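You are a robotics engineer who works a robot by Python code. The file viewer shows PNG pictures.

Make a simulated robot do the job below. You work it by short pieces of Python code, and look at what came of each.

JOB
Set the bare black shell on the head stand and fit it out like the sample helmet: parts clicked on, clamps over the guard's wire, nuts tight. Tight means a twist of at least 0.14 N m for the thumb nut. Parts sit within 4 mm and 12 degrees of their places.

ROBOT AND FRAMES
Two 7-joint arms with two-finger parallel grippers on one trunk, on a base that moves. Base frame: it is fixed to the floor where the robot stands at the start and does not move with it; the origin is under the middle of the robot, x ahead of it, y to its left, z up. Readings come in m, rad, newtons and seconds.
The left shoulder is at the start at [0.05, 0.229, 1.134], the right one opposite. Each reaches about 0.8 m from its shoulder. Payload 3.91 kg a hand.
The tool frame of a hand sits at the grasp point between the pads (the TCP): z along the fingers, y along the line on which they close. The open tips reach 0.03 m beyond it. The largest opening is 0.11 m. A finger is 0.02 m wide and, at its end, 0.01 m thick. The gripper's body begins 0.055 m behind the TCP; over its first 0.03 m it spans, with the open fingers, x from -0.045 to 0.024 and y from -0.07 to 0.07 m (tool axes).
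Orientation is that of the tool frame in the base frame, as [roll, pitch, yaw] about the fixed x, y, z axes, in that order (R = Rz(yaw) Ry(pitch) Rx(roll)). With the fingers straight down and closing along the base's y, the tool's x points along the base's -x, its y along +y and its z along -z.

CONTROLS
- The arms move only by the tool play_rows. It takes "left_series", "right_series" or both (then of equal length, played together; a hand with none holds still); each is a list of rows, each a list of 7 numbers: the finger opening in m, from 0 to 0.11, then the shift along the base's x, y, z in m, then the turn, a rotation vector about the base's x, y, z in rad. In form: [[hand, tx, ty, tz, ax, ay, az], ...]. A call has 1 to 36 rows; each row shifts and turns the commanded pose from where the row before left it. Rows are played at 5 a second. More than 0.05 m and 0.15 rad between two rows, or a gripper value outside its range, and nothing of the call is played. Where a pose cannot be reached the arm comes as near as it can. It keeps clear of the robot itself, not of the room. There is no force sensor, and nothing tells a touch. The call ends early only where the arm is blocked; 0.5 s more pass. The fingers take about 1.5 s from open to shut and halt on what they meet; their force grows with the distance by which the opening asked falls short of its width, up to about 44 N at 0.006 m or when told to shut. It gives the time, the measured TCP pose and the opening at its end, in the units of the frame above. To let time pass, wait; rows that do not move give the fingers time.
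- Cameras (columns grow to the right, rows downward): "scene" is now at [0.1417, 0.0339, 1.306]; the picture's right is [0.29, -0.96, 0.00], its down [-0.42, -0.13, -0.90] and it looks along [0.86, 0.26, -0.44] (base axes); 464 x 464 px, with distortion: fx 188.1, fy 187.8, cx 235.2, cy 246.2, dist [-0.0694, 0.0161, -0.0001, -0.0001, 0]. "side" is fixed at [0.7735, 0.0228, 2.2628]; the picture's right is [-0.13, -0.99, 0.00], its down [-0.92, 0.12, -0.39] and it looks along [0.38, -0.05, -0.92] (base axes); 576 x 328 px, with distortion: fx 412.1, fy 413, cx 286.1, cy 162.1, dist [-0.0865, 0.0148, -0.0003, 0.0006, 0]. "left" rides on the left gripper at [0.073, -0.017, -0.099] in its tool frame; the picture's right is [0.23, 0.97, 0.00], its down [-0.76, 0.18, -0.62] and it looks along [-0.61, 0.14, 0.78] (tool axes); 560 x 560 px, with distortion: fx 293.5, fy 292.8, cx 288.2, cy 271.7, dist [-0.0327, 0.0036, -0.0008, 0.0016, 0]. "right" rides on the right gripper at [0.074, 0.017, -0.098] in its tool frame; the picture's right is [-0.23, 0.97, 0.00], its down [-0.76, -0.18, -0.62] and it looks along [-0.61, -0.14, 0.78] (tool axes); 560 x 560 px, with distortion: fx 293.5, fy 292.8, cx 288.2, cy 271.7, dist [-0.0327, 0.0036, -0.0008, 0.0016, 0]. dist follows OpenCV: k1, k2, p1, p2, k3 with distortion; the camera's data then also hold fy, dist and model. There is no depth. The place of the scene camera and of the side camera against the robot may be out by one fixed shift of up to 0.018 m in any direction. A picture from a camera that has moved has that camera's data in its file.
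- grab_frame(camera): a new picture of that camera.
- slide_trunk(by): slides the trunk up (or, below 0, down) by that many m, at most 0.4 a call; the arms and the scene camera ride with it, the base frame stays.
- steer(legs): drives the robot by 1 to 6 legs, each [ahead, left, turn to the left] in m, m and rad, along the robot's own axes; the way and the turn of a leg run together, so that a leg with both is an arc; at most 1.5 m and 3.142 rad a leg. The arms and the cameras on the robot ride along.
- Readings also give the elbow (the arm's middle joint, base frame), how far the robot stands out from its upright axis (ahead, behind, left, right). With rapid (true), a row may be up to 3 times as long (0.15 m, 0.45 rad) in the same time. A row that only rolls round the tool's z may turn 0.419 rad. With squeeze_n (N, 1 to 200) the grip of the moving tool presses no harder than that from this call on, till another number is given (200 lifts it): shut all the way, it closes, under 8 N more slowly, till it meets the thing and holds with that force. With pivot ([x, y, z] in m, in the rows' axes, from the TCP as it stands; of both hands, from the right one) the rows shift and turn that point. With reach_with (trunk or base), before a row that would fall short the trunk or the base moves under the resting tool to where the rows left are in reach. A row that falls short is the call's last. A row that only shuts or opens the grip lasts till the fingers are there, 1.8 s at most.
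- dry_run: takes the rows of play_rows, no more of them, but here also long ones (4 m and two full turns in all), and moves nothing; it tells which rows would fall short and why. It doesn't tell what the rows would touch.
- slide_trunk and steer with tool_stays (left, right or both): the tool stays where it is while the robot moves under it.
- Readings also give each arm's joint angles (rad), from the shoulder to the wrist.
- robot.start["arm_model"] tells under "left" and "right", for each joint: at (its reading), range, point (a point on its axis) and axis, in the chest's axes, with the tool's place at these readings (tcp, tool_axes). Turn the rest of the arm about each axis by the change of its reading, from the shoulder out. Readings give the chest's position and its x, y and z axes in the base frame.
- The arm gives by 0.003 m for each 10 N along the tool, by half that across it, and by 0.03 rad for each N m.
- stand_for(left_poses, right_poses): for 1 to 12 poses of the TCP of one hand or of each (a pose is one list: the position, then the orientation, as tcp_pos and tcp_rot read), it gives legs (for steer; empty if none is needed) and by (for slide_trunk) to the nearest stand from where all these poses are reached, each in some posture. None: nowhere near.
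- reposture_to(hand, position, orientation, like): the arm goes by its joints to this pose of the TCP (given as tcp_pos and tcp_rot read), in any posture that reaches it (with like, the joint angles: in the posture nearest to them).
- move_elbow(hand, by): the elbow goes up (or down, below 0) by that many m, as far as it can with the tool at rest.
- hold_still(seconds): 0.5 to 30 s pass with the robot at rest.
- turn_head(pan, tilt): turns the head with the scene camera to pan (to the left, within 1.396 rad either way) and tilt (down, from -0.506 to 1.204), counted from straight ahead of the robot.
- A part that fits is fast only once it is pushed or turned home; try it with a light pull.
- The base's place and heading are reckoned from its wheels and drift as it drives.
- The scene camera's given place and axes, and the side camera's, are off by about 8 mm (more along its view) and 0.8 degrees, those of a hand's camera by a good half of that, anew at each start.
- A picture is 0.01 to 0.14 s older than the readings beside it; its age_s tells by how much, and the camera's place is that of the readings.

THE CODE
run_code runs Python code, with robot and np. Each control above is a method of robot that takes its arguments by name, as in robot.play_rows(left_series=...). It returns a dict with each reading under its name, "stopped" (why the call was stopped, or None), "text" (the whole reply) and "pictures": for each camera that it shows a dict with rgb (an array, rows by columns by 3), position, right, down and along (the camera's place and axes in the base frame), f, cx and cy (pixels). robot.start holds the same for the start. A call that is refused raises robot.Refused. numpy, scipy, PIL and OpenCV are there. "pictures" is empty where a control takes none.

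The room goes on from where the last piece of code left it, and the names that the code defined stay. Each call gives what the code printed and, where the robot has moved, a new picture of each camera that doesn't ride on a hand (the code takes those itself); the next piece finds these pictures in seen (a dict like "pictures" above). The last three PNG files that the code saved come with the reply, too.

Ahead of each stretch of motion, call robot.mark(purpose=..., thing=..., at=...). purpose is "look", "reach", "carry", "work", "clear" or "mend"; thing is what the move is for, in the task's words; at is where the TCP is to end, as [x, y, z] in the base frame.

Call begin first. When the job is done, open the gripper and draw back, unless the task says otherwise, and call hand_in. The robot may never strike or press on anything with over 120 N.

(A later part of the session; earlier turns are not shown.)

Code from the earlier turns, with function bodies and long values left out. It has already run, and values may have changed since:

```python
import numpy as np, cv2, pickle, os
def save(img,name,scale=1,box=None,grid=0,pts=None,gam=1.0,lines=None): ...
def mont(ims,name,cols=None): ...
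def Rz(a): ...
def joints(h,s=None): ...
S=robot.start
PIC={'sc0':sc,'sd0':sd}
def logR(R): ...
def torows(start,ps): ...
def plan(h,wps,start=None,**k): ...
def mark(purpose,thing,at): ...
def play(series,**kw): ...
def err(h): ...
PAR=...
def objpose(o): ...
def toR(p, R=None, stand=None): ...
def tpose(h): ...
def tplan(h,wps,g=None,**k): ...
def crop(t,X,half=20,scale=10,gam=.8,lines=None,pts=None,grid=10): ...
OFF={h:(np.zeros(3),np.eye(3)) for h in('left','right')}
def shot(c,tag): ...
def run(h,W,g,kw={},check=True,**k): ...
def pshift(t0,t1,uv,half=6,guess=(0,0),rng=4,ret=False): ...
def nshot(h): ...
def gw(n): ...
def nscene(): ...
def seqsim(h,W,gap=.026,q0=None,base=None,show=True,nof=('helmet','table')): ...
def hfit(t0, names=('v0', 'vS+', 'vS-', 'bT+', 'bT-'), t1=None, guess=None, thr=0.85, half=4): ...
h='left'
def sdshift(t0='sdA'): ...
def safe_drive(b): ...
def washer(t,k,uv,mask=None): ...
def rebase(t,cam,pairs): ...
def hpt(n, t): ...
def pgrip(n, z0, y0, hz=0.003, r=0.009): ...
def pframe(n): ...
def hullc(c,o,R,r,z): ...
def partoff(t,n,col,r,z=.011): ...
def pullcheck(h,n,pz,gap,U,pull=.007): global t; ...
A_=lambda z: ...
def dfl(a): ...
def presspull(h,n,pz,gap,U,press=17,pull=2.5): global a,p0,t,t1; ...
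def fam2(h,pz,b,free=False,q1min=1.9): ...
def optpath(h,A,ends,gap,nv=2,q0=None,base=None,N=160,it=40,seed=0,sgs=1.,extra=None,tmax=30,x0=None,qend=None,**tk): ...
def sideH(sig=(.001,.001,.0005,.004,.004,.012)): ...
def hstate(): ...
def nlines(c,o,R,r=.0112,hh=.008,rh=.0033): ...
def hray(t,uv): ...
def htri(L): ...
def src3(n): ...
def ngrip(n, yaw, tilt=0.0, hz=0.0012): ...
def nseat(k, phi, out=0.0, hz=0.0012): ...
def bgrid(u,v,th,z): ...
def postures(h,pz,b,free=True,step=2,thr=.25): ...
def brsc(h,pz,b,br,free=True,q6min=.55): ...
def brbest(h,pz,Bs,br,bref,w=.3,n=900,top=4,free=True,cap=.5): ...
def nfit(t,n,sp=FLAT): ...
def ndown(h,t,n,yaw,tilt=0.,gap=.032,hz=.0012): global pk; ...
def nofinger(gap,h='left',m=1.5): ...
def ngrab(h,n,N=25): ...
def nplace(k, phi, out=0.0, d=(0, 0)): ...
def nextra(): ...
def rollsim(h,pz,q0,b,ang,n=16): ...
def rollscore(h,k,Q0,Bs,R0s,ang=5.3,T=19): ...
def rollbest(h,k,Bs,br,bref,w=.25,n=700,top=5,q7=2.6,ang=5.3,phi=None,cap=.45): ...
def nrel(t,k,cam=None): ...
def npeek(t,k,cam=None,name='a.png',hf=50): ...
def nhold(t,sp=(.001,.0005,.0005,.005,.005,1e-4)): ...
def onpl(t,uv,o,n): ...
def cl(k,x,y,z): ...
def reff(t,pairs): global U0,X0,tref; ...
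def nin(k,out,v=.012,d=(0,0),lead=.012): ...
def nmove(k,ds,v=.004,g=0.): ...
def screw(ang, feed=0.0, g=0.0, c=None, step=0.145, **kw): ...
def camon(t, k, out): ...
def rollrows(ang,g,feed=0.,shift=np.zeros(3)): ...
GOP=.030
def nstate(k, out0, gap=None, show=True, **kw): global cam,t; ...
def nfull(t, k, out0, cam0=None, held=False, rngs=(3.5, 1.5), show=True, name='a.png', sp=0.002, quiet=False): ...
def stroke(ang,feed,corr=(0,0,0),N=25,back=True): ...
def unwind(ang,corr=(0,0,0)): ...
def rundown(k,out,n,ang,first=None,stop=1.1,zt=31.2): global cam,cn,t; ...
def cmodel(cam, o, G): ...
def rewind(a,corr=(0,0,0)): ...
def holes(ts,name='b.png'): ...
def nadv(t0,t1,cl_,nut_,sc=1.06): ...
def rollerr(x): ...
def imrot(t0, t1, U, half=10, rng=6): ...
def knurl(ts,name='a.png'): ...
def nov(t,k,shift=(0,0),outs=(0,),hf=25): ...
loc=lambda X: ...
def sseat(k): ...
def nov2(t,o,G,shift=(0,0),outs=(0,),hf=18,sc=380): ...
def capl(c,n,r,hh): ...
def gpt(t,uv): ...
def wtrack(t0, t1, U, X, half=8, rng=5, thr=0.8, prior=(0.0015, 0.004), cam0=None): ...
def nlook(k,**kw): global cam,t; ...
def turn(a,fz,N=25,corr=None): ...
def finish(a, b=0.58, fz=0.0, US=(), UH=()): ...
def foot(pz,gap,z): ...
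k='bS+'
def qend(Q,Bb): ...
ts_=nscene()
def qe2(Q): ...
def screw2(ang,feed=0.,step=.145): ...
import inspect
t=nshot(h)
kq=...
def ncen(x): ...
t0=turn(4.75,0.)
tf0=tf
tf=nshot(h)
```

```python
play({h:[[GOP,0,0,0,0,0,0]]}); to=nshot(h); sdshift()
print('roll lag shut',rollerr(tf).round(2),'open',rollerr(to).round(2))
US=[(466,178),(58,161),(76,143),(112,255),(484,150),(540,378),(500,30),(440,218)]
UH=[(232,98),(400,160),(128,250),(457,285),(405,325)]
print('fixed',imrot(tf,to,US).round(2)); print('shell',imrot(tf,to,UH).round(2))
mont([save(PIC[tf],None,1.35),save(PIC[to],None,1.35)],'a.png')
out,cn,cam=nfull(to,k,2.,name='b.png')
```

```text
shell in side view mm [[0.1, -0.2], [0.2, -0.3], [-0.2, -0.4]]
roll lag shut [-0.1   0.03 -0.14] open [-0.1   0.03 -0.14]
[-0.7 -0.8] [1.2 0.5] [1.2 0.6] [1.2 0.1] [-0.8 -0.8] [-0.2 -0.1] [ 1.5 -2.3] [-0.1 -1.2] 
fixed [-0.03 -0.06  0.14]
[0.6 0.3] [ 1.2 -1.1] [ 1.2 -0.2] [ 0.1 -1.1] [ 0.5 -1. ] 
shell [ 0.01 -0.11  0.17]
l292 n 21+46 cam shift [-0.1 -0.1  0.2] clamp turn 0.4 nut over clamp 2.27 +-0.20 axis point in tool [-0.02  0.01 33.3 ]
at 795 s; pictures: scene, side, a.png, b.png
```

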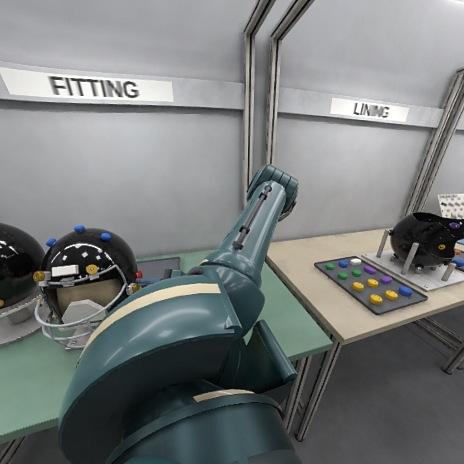

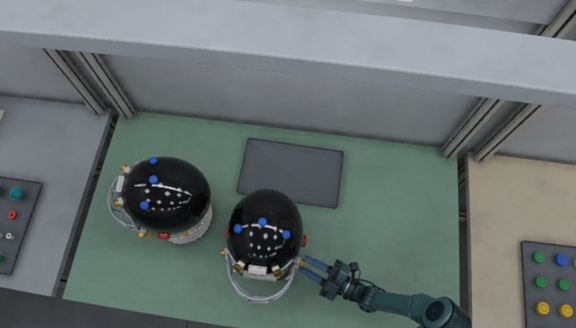

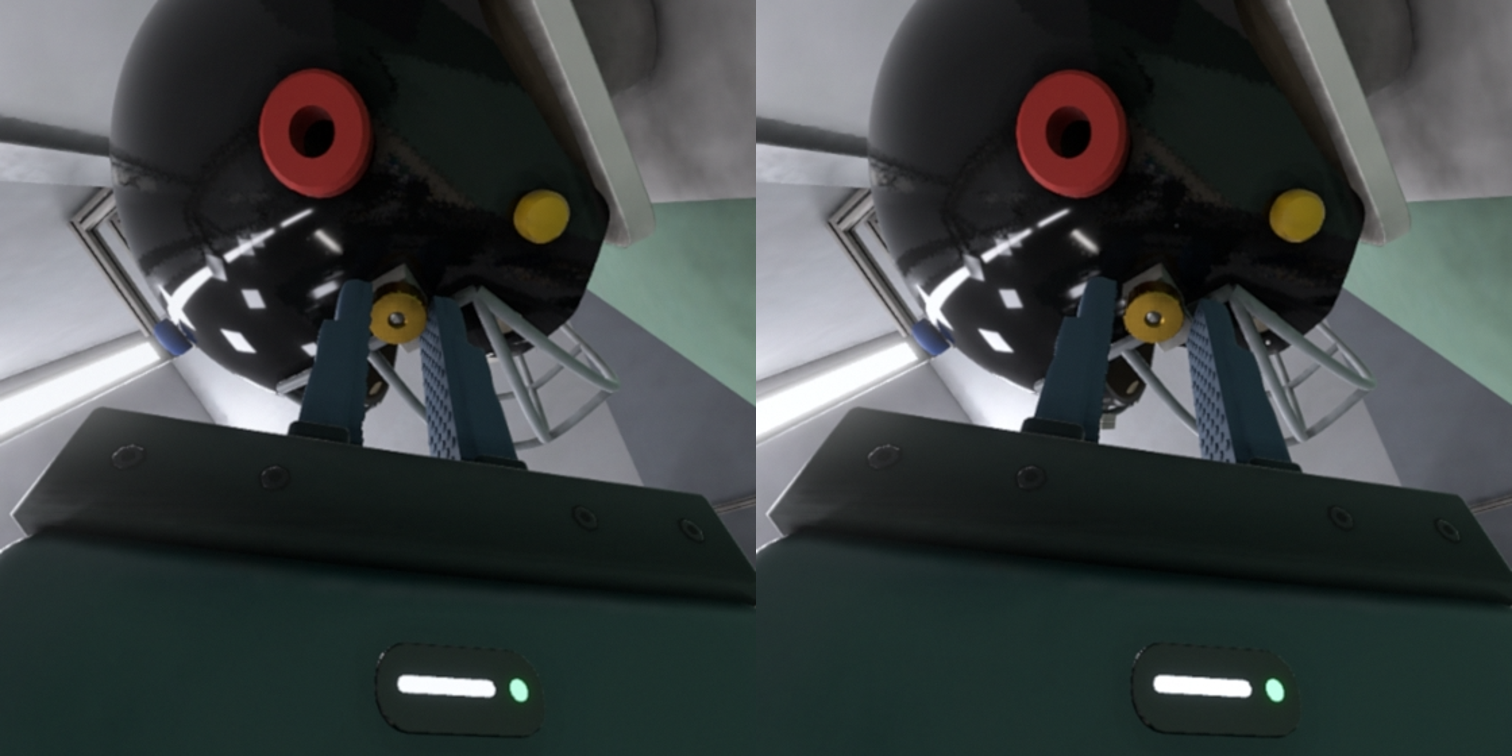

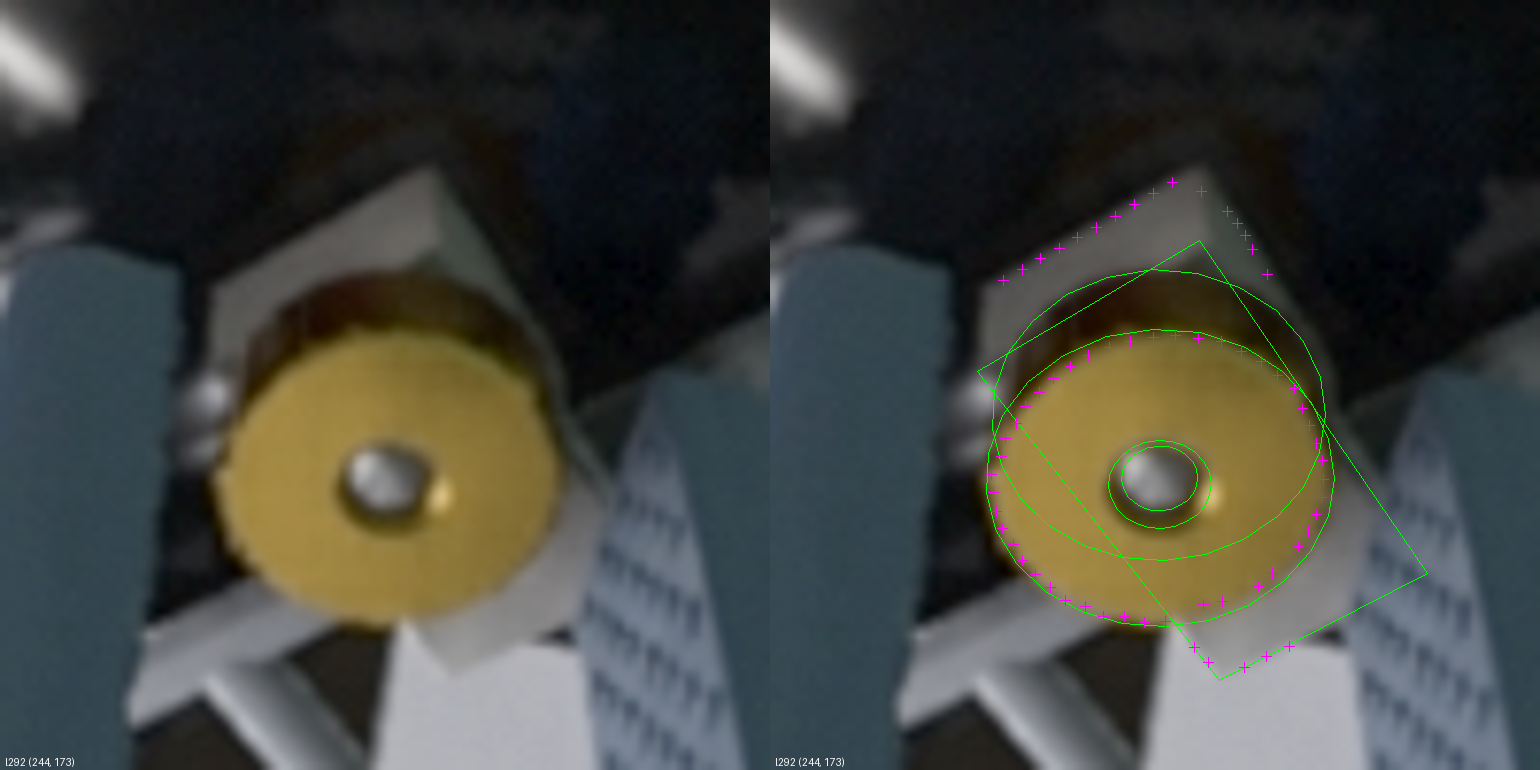

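```python
tb=rewind(1.0,corr=(0,0,1.5))
play({h:[[0.,0,0,0,0,0,0]]},squeeze_n=200); tg=nshot(h); print('gap',S[h+'_finger_gap'])
screw(.4,0.,step=.1,squeeze_n=200); tf=nshot(h); sdshift()
mont([save(PIC[tg],None,1.35),save(PIC[tf],None,1.35)],'a.png')
mont([crop(x,(294,225),50,5,.7,grid=0) for x in(tb,tg,tf)],'b.png')
```

```text
l293 start q [ 2.13  0.69  2.2   2.18  1.66 -1.07 -1.3 ]
gap 0.02
left at [0.9028 0.1672 1.0368] meas-cmd mm [-2.2 -1.9 -1.8] deg [ 0.11  0.05 -0.09] gap 0.0204 q [ 2.15  0.7   2.19  2.18  1.65 -1.08 -1.7 ] elb [ 0.77 -0.14  1.3 ] cz 1.1848
shell in side view mm [[0.1, -0.3], [0.2, -0.4], [-0.1, -0.4]]
at 798 s; pictures: scene, side, a.png, b.png
```

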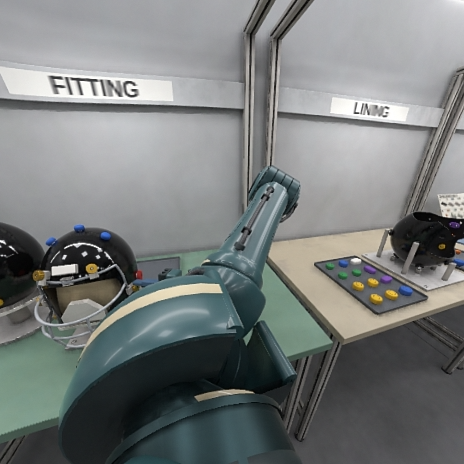

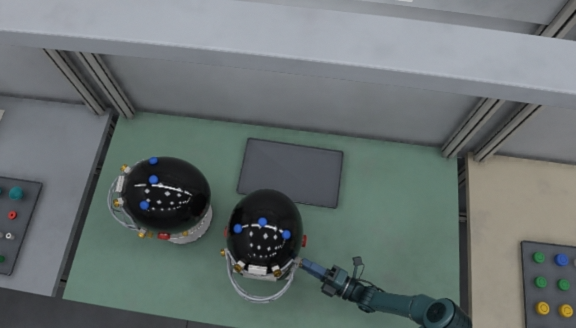

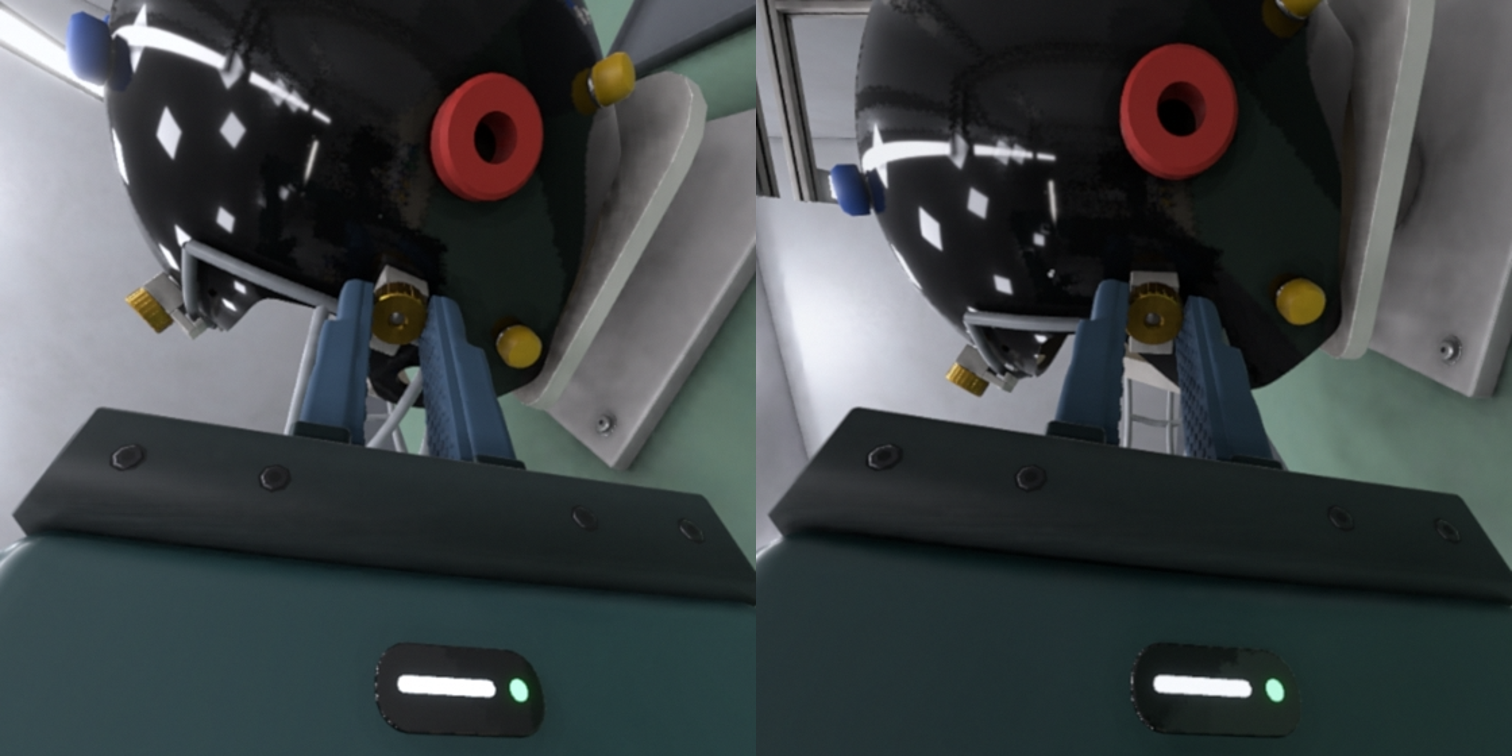

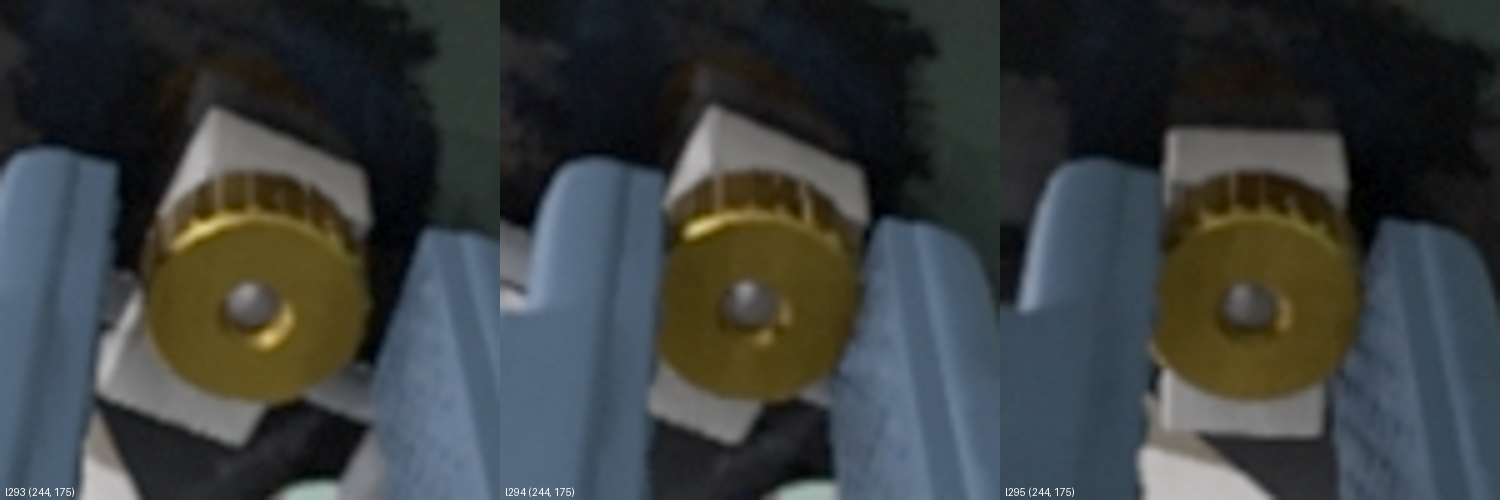

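```python
tf0=tf
screw(.45,0.,step=.115,squeeze_n=200); tf=nshot(h); sdshift()
mont([save(PIC[tf0],None,1.35),save(PIC[tf],None,1.35)],'a.png')
mont([crop(x,(294,225),50,5,.7,grid=0) for x in(tg,tf0,tf)],'b.png')
```

```text
left at [0.9029 0.1684 1.0373] meas-cmd mm [-2.1 -0.7 -1.3] deg [-0.07 -0.43 -0.2 ] gap 0.0205 q [ 2.17  0.71  2.19  2.18  1.64 -1.1  -2.14] elb [ 0.77 -0.13  1.3 ] cz 1.1849
shell in side view mm [[0.1, -0.2], [0.3, -0.1], [-0.1, -0.4]]
at 799 s; pictures: scene, side, a.png, b.png
```

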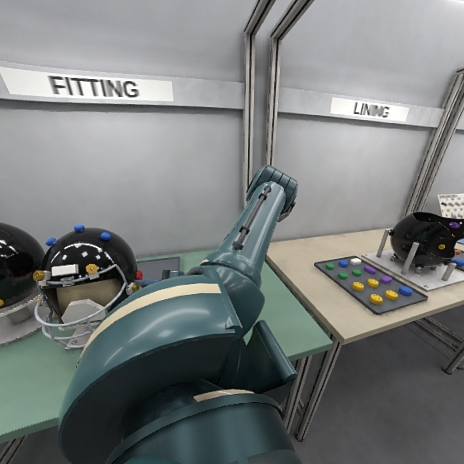

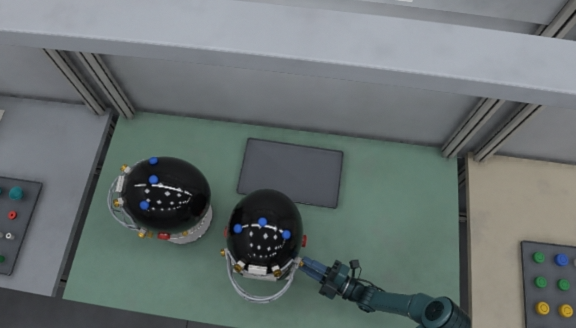

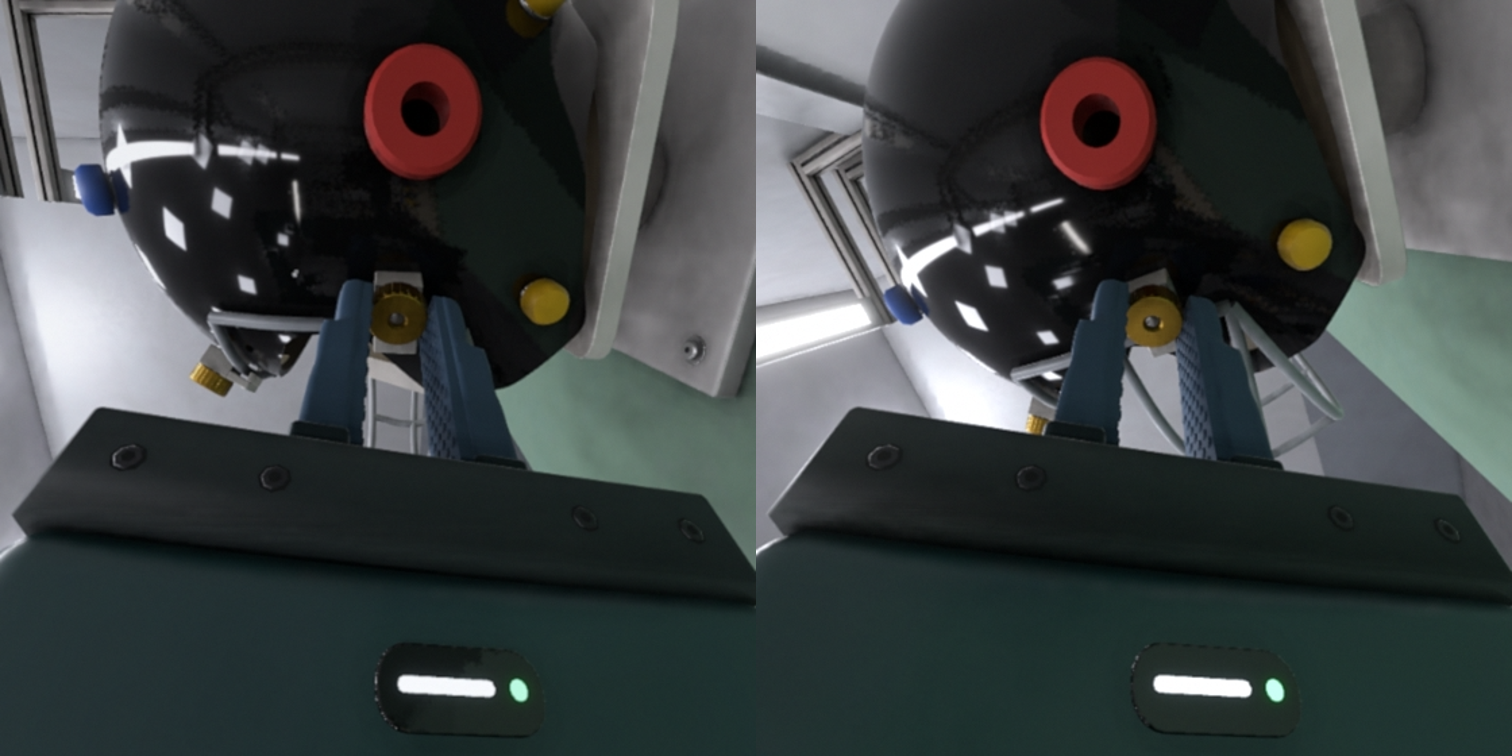

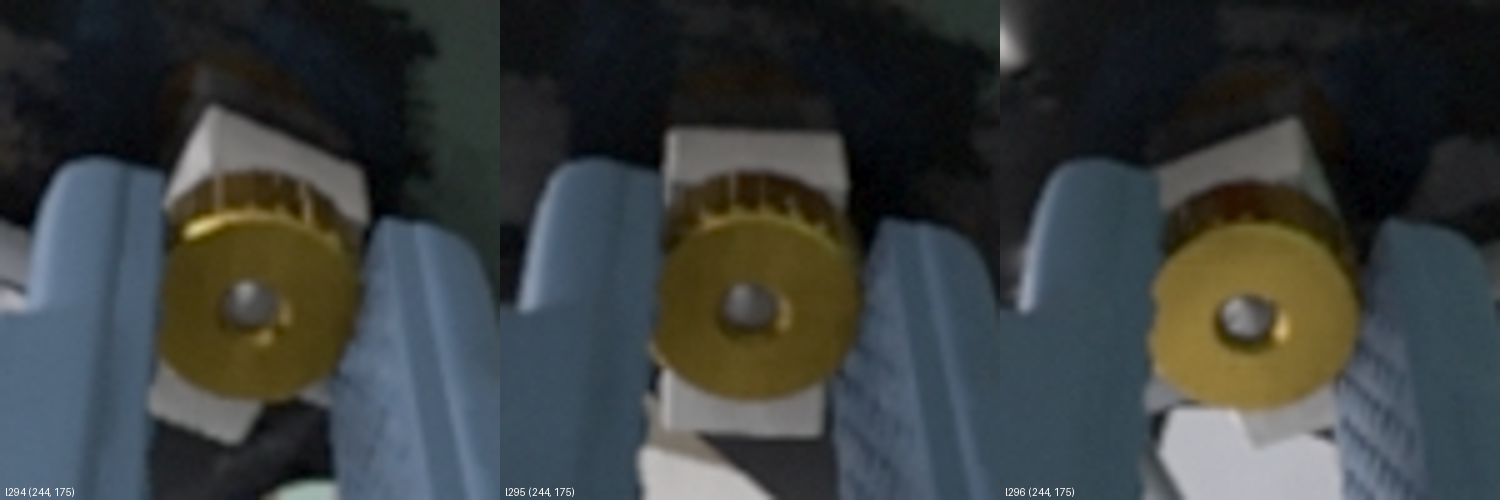

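```python
play({h:[[GOP,0,0,0,0,0,0]]}); to=nshot(h); sdshift()
US=[(462,207),(30,120),(55,102),(88,235),(482,186),(548,378),(484,50),(420,250)]
UH=[(252,92),(406,180),(110,225),(430,308),(195,278)]
print('fixed',imrot(tf,to,US).round(2)); print('shell',imrot(tf,to,UH).round(2))
mont([save(PIC[tf],None,1.35),save(PIC[to],None,1.35)],'a.png')
out,cn,cam=nfull(to,k,2.,name='b.png')
```

```text
shell in side view mm [[0.1, -0.2], [0.3, -0.1], [-0.1, -0.4]]
[-0.7 -1.8] [2.5 6. ] [2.7 6. ] [3. 5.] [-0.4 -3.6] [-2.8 -6. ] [ 1.7 -2.8] 
fixed [-0.37  0.16  1.12]
[-5.5  1.8] [-2.  -0.9] [0.3 5.5] [ 2.3 -0.5] [0.2 3. ] 
shell [-0.7   0.44  1.04]
l297 n 19+41 cam shift [-0.7  0.4  1.1] clamp turn 0.6 nut over clamp 2.43 +-0.18 axis point in tool [-0.73 -1.33 29.11]
at 800 s; pictures: scene, side, a.png, b.png
```

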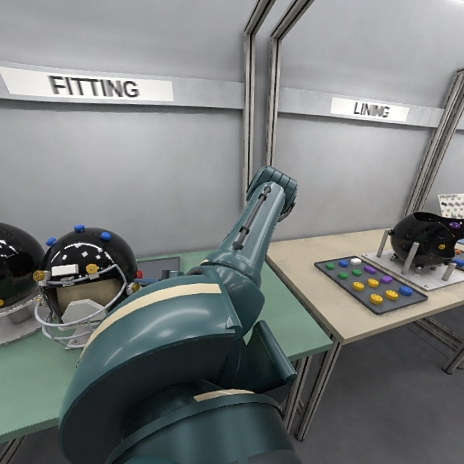

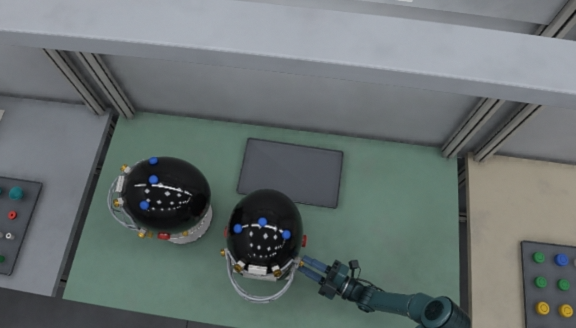

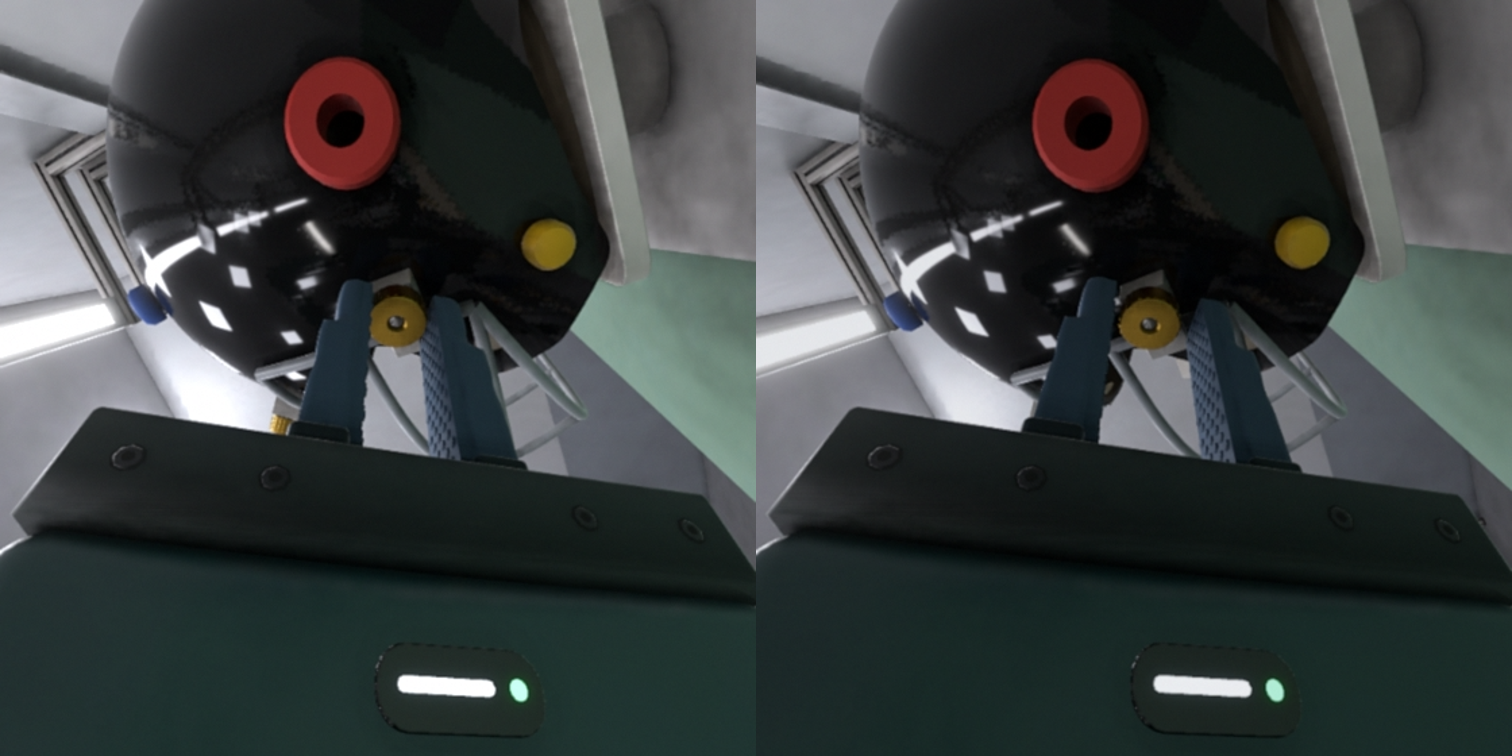

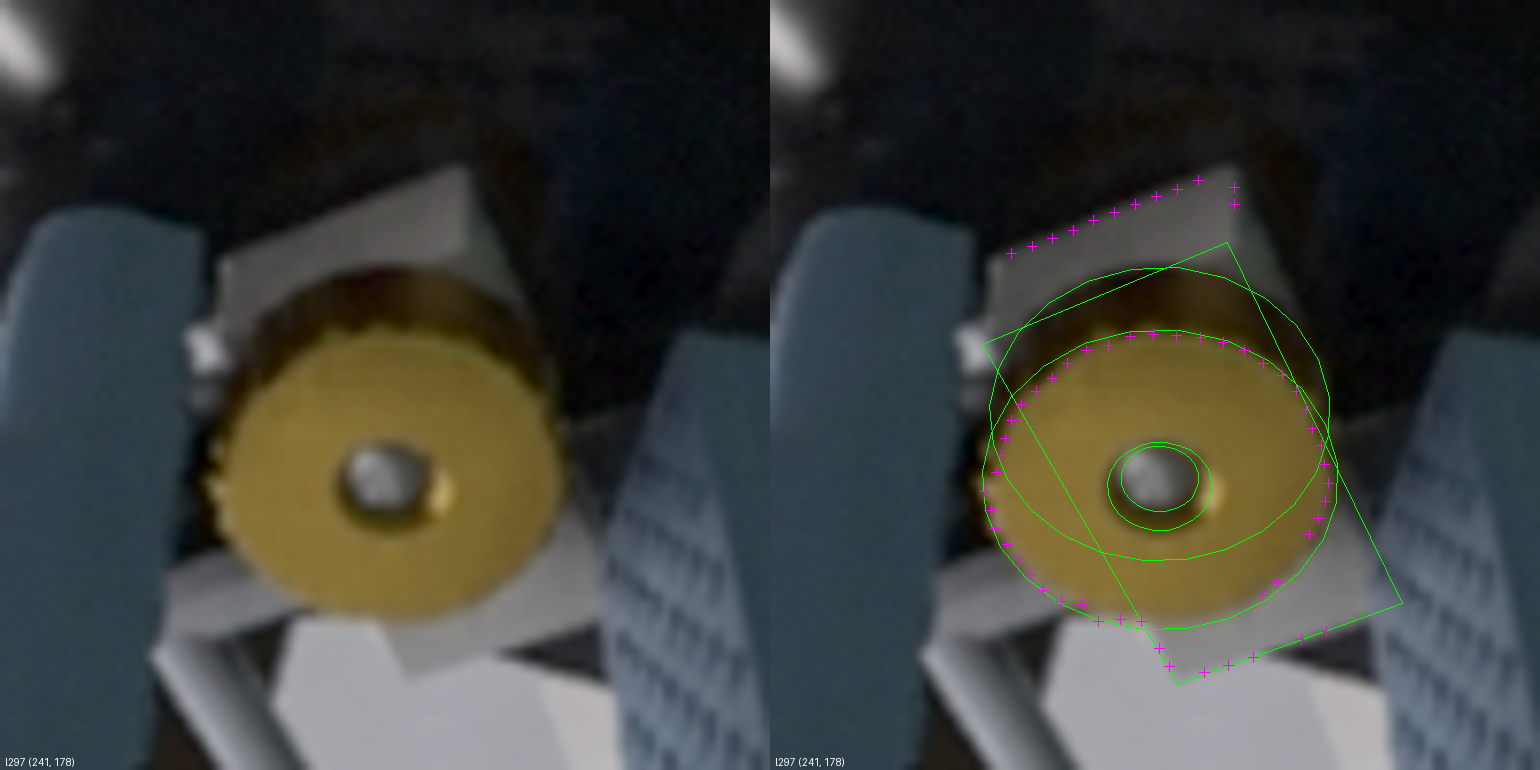

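```python
for x in ('l291','l292','l293','l294','l295','l296','l297'):
    s=PIC[x]['S']; print(x,np.round(s[kq],3),np.round(np.array(s['left_tcp_pos'])*1e3,1),rollerr(x).round(2),s['left_finger_gap'])
US=[(462,207),(30,120),(55,102),(88,235),(482,186),(548,378),(484,50),(420,250)]
for u in US+UH+[(294,240),(300,200)]:
    d,m=pshift(tf,to,np.array(u,float),10,(0,0),10,True); print(u,d.round(1),round(m,2))
print('far',imrot(tf,to,[(30,120),(55,102),(88,235),(60,160),(548,378),(470,310),(20,55)],10,10).round(2))
for x,kk in(('l219','bT-'),('l248','bS-'),('l269','bT+')):
    try: nfull(x,kk,2.,show=False)
    except Exception as e: print(e)
```

```text
l291 [ 2.169  0.71   2.196  2.176  1.649 -1.103 -2.302] [ 915.7  -69.7 1038.5] [-0.1   0.03 -0.14] 0.0207
l292 [ 2.169  0.709  2.197  2.176  1.649 -1.103 -2.302] [ 914.9  -70.7 1037.8] [-0.1   0.03 -0.14] 0.0299
l293 [ 2.135  0.691  2.197  2.18   1.658 -1.066 -1.297] [ 915.4  -70.8 1037. ] [-0.17  0.09 -0.15] 0.0299
l294 [ 2.135  0.691  2.197  2.18   1.658 -1.066 -1.304] [ 915.3  -70.7 1036.8] [-0.07  0.15  0.25] 0.02
l295 [ 2.154  0.7    2.192  2.182  1.648 -1.084 -1.698] [ 915.4  -70.5 1036.8] [0.09 0.08 0.09] 0.0204
l296 [ 2.168  0.712  2.192  2.176  1.639 -1.103 -2.14 ] [ 915.8  -69.4 1037.3] [ 0.2   0.09 -0.43] 0.0205
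l297 [ 2.164  0.716  2.194  2.176  1.637 -1.101 -2.145] [ 917.9  -67.8 1035.6] [0.05 0.05 0.09] 0.0296
(462, 207) [-0.7 -1.8] 0.95
(30, 120) [2.5 6.9] 0.99
(55, 102) [1.5 6.8] 0.99
(88, 235) [3. 5.] 0.97
(482, 186) [-0.4 -3.6] 0.98
(548, 378) [ -1.2 -10. ] 0.93
(484, 50) [-3.  -7.1] 0.98
(420, 250) [ 1.7 -2.8] 0.99
(252, 92) [-5.5  1.8] 0.98
(406, 180) [-2.  -0.9] 0.86
(110, 225) [0.3 5.5] 0.98
(430, 308) [ 2.3 -0.5] 0.9
(195, 278) [0.2 3. ] 1.0
(294, 240) [-2.1  1.5] 0.98
(300, 200) [-2.4  1.3] 1.0
[2.5 6.9] [1.5 6.8] [3. 5.] [3.  6.4] [ -1.2 -10. ] [-1.9  7.2] 
far [-0.54 -0.03  1.39]
l219 n 9+14 cam shift [-0.5 -0.1 -1. ] clamp turn -0.4 nut over clamp 4.99 +-0.61 axis point in tool [ 2.12  2.3  31.36]
l248 n 8+27 cam shift [ 0.9 -2.5 -1.5] clamp turn -4.5 nut over clamp -0.65 +-0.51 axis point in tool [-4.63  1.35 35.01]
l269 n 23+34 cam shift [-0.8 -0.3  1.1] clamp turn 0.1 nut over clamp 2.54 +-0.15 axis point in tool [-0.49 -1.48 31.66]
at 800 s; pictures: none, as the robot has not moved
```

```python
for kk in PAR:
    if kk[0]=='p' and any(s in kk[1] for s in('base','screw','scr','rest','pl','st')): print(kk,np.round(PAR[kk],4))
for kk in PAR:
    if kk[0]=='obj':
        try:
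            tt,RR=objpose(kk[1]); print(kk[1],tt.round(4),np.degrees(logR(RR@Rz(np.pi))).round(1))
        except Exception as e: print(kk,e)
for kk in PAR:
    if kk[0]=='m': print(kk[1],np.round(PAR[kk],4))
hstate(); hfit('sd15',names=('v0','vS+','vS-'))
```

```text
('p', 'baseFR') [0.8964 0.2239 0.8863]
('p', 'baseBR') [1.0926 0.2269 0.8889]
('p', 'baseFL') [0.8948 0.4245 0.8869]
('p', 'screwFR') [0.9116 0.2438 0.8935]
('p', 'restFL') [0.8721 0.3454 1.0551]
('p', 'restFR') [0.8719 0.3057 1.0553]
('p', 'restBR') [0.8856 0.3064 1.0546]
('p', 'restBL') [0.8854 0.3471 1.0542]
('p', 'screwFL') [0.9116 0.4074 0.8948]
('p', 'screwBR') [1.0761 0.2438 0.8929]
('p', 'scrBL') [1.0969 0.3826 0.8908]
('p', 'scrFL') [0.9111 0.3907 0.8915]
H0 [ 1.2456 -0.0769  0.9988] [   0.2    0.1 -158.8]
H1 [ 1.2523 -0.0728  0.9997] [   0.3   -0.2 -159.1]
H2 [ 1.2606 -0.0722  1.0175] [   5.    -0.6 -163.3]
H3 [ 1.1303 -0.0758  1.007 ] [   4.4    7.7 -128.3]
H4 [ 0.9545 -0.0915  1.0002] [ -0.1   0.3 -88.6]
H5 [ 0.9187 -0.1726  1.0008] [  0.2   0.3 -88.6]
H6 [ 0.9176 -0.171   1.0001] [ -0.2  -0.1 -88.2]
H7 [ 0.922  -0.1767  1.001 ] [ -0.   -0.2 -84.5]
H8 [1.0151 0.0167 0.9993] [ 0.2 -0.  -0.8]
H9 [1.0234 0.0193 1.025 ] [ 1.2  0.2 -1.6]
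H10 [0.9876 0.3252 1.3373] [0.1 0.6 2.1]
H11 [0.9951 0.3236 1.1253] [-0.   0.8  0.2]
H [0.9955 0.3257 1.0752] [ 0.  -0.2  0.5]
H13_ [0.9944 0.3266 1.0751] [ 0.1 -0.   0.8]
H14_ [0.9939 0.3264 1.0747] [-0.   0.   0.4]
H15_ [0.9958 0.3273 1.0746] [-0.  -0.   0.3]
H16_ [0.9959 0.3271 1.0747] [-0.1 -0.   1.1]
H17_ [0.9949 0.327  1.0748] [-0.1 -0.1  1.2]
H18_ [0.9954 0.3262 1.0746] [-0.2 -0.1  1. ]
H19_ [0.9957 0.3258 1.0747] [-0.2 -0.1 -0.8]
H20_ [0.9949 0.3275 1.0747] [-0.2 -0.  -0.5]
H21_ [0.9939 0.3282 1.0749] [-0.1 -0.   0.2]
H22_ [0.994  0.328  1.0749] [-0.1 -0.   1.5]
H61_ [0.9962 0.3257 1.0747] [-0.  -0.1  0. ]
H24_ [0.994 0.328 1.075] [-0.1  0.   0. ]
H25_ [0.9949 0.3265 1.0748] [-0.   0.2  0.5]
H26_ [0.9944 0.3266 1.0748] [0.1 0.2 0.3]
H27_ [0.9956 0.327  1.0748] [-0.1  0.   0.5]
H28_ [0.9959 0.3248 1.0746] [ 0.   0.2 -0.2]
H29_ [0.9961 0.3249 1.0746] [ 0.   0.1 -0.6]
H30_ [0.9979 0.3276 1.0747] [0.  0.  0.4]
H31_ [0.9961 0.3279 1.0747] [0.  0.  0.8]
H32_ [0.9962 0.3281 1.0747] [ 0.1 -0.1  1.2]
H33_ [0.9955 0.3257 1.0747] [0.  0.  0.6]
H34_ [0.9955 0.3257 1.0747] [0.  0.  0.5]
ear [-0.      0.1107 -0.042 ]
snB [-0.0482  0.0873 -0.0842]
snBt [-0.0503  0.0912 -0.0858]
snF [ 0.06    0.099  -0.0958]
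snFt [ 0.061   0.1033 -0.0963]
bS [ 0.0593  0.1016 -0.0365]
bSt [ 0.067   0.1207 -0.0367]
bT [0.1047 0.0457 0.0575]
bTt [0.1205 0.0549 0.0671]
v0 [0.0004 0.     0.1256]
v0t [ 0.0004 -0.      0.1296]
vS [0.0196 0.0619 0.1034]
vSt [0.0202 0.0641 0.1068]
jaw [ 0.1209  0.0532 -0.062 ]
notch [ 0.0799  0.0873 -0.0203]
slotS [ 0.0981  0.0793 -0.0671]
slotT [0.0942 0.0722 0.0358]
hook [0.1258 0.     0.0518]
bump [0.1117 0.     0.0668]
pin [0.115  0.0121 0.0695]
cu [0.1305 0.0113 0.0538]
cl [0.1306 0.0111 0.0387]
clr [0.1249 0.0108 0.0405]
cur [0.1216 0.0107 0.0541]
H [0.9955 0.3257 1.0752] [ 0.   -0.23  0.46] base [ 0.3456  0.0982 -1.53    1.1849]
v0 [ 1.  -1.5] 0.99 vS+ [ 1.1 -1.7] 0.99 vS- [ 1.8 -1.7] 0.99 -> [ 1.3 -1.7] yaw -0.3
at 800 s; pictures: none, as the robot has not moved
```

```python
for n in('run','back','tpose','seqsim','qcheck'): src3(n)
print(tpose(h), tpose('right'), S['right_finger_gap'])
```

```text
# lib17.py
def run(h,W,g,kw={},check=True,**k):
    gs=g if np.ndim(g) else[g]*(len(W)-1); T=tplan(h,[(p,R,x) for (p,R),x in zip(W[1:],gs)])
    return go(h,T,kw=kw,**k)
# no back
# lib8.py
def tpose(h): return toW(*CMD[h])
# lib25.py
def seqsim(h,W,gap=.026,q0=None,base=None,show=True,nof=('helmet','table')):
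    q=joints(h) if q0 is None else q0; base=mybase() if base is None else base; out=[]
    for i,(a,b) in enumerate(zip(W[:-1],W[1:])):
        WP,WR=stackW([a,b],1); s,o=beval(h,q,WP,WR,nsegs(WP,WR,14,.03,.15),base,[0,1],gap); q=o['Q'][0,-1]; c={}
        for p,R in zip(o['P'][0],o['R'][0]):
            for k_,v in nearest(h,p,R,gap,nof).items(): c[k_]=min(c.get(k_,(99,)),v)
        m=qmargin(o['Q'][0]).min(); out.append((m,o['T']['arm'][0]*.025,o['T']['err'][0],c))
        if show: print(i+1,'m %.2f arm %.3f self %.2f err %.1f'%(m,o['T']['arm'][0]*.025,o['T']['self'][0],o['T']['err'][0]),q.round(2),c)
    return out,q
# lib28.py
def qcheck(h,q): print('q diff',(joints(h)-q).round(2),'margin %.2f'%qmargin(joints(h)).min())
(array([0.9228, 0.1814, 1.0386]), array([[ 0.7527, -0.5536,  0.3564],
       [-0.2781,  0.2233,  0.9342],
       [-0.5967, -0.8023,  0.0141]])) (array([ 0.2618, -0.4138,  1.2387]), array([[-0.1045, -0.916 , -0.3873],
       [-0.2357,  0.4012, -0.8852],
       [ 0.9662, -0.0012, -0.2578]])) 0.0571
at 800 s; pictures: none, as the robot has not moved
```

```python
OFF[h]=(np.zeros(3),np.eye(3))
p,R=tpose(h); z=R[:,2]
W=[(p,R),(p-z*.045,R),(p-z*.15+[0,0,.05],R)]
o,q=seqsim(h,W,.03)
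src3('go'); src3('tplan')
```

```text
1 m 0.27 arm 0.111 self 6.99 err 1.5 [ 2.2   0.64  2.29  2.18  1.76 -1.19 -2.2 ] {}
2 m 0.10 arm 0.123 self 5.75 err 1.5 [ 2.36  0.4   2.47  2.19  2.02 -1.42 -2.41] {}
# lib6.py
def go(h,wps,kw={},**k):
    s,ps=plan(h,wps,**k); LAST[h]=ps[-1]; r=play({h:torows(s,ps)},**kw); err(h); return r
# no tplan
at 800 s; pictures: none, as the robot has not moved
```

```python
for d in ([0,0,0],[.04,0,0],[.05,0,.04],[-.04,0,0],[0,0,-.03],[.06,-.03,.06]):
    W=[(p,R),(p-z*.045,R),(p-z*.13+d,R)]; o,q=seqsim(h,W,.06,show=False); print(d,'m %.2f arm %.3f err %.1f'%o[-1][:3],q.round(2),o[-1][3])
print(robot.start['arm_model']['left']['range'])
```

```text
[0, 0, 0] m 0.04 arm 0.110 err 1.5 [ 2.21  0.54  2.53  2.14  1.97 -1.38 -2.28] {}
[0.04, 0, 0] m 0.11 arm 0.110 err 1.5 [ 2.2   0.58  2.46  2.02  1.93 -1.37 -2.38] {}
[0.05, 0, 0.04] m 0.22 arm 0.121 err 1.5 [ 2.31  0.5   2.35  2.05  1.92 -1.35 -2.48] {}
[-0.04, 0, 0] m 0.04 arm 0.110 err 1.4 [ 2.02  0.22  2.51  2.24  2.25 -1.1  -2.37] {}
[0, 0, -0.03] m 0.04 arm 0.080 err 1.4 [ 1.93  0.36  2.51  2.08  2.19 -1.12 -2.38] {}
[0.06, -0.03, 0.06] m 0.20 arm 0.123 err 1.5 [ 2.34  0.46  2.36  1.98  1.96 -1.42 -2.59] {}
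[[-1.15192, 2.96706], [-0.40143, 2.56563], [-2.56563, 2.56563], [0.03491, 2.51327], [-2.86234, 2.86234], [-2.00713, 2.00713], [-3.00197, 3.00197]]
at 800 s; pictures: none, as the robot has not moved
```

```python
W=[(p,R),(p-z*.045,R),(p-z*.13+[.055,-.01,.05],R)]
mark('clear','thumb nut',toR(W[-1][0]))
run(h,W,[GOP,.07],v=.12); t=nshot(h); sdshift(); ts_=nscene(); print(t,ts_,joints(h).round(2),S['left_finger_gap'],S['right_finger_gap'])
save(PIC[t],'a.png',2.4)
```

```text
Traceback (most recent call last):
  File "code667", line 3, in <module>
    run(h,W,[GOP,.07],v=.12); t=nshot(h); sdshift(); ts_=nscene(); print(t,ts_,joints(h).round(2),S['left_finger_gap'],S['right_finger_gap'])
    ~~~^^^^^^^^^^^^^^^^^^^^^
  File "code36", line 7, in play
    r=_play(series,**kw)
Refused: row 1 steps farther than a row can; nothing moved
at 800 s; pictures: scene, side
```

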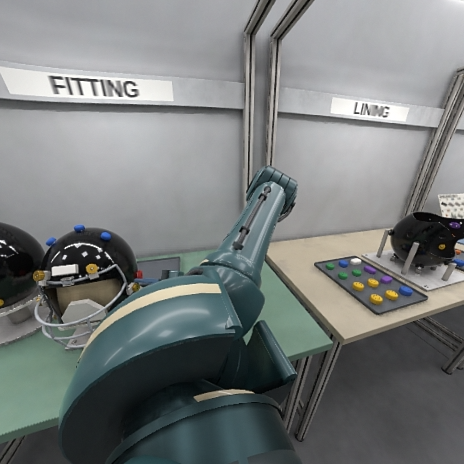

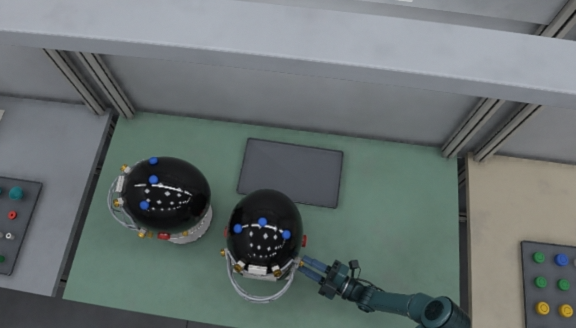

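```python
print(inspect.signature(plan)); p2,R2=tpose(h); print((p2-p)*1e3); assert np.linalg.norm(p2-p)<1e-5
T_=tplan(h,[(a_,b_,x) for (a_,b_),x in zip(W[1:],[GOP,.07])]); s_,ps_=plan(h,T_,v=.025); rows=torows(s_,ps_); print(np.round(rows,4))
assert np.abs(np.array(rows)[:,1:4]).max()<.03
run(h,W,[GOP,.07],v=.025); t=nshot(h); sdshift(); ts_=nscene(); print(t,ts_,joints(h).round(2),S['left_finger_gap'],S['right_finger_gap'])
save(PIC[t],'a.png',2.4)
```

```text
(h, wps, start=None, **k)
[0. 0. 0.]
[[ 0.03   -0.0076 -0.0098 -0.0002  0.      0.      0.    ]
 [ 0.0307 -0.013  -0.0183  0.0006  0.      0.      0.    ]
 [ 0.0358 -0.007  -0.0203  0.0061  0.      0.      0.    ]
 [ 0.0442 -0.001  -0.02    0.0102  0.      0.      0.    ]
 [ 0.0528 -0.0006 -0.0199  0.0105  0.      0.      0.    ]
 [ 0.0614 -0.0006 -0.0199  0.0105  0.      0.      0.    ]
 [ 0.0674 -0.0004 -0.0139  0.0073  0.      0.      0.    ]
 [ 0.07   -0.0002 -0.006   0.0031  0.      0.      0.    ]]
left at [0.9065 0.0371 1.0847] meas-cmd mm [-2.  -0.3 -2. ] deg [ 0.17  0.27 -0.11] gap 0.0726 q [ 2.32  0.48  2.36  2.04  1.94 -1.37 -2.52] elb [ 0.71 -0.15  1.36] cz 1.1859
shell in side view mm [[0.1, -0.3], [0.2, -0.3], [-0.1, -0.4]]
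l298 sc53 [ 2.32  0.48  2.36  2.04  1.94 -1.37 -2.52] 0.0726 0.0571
at 802 s; pictures: scene, side, a.png
```

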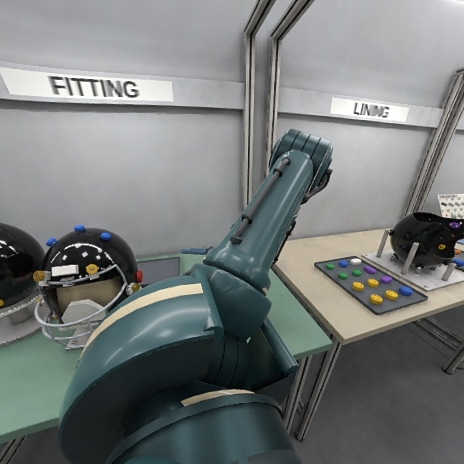

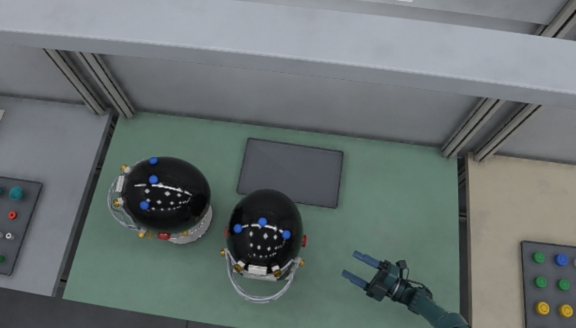

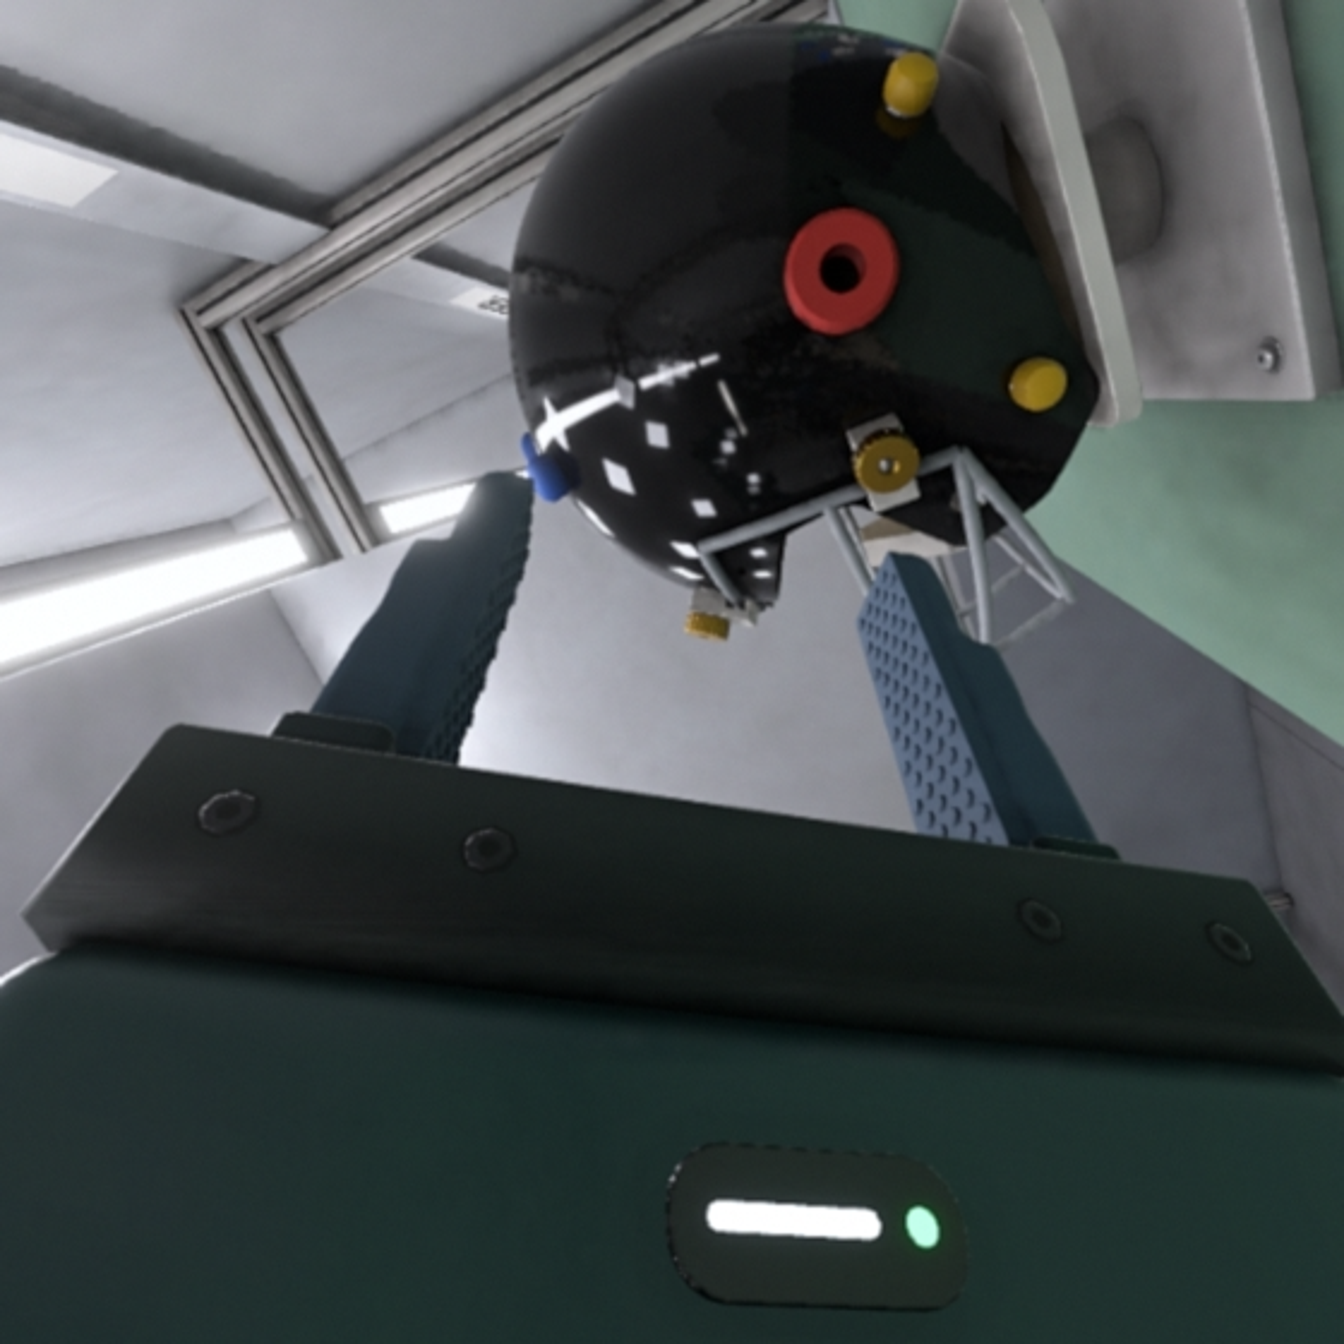

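```python
shot('side','_e'); print([x for x in PIC if x.startswith('sd')][:5])
mont([save(PIC['sd0'] if 'sd0' in PIC else robot.start['pictures']['side'],None,3.6,box=(60,110,480,328),gam=.8),save(PIC['_e'],None,3.6,box=(60,110,480,328),gam=.8)],'a.png',cols=1)
mont([save(PIC[ts_],None,6,box=(15,215,155,355),gam=.75),save(PIC['_e'],None,7,box=(205,185,325,305),gam=.75)],'b.png')
mont([crop(t,(368,195),32,8,.7,grid=0),crop(t,(300,250),32,8,.7,grid=0),crop(t,(380,40),32,8,.7,grid=0)],'c.png')
```

```text
['sd0', 'sd1', 'sd2', 'sd3', 'sd4']
at 802 s; pictures: a.png, b.png, c.png
```

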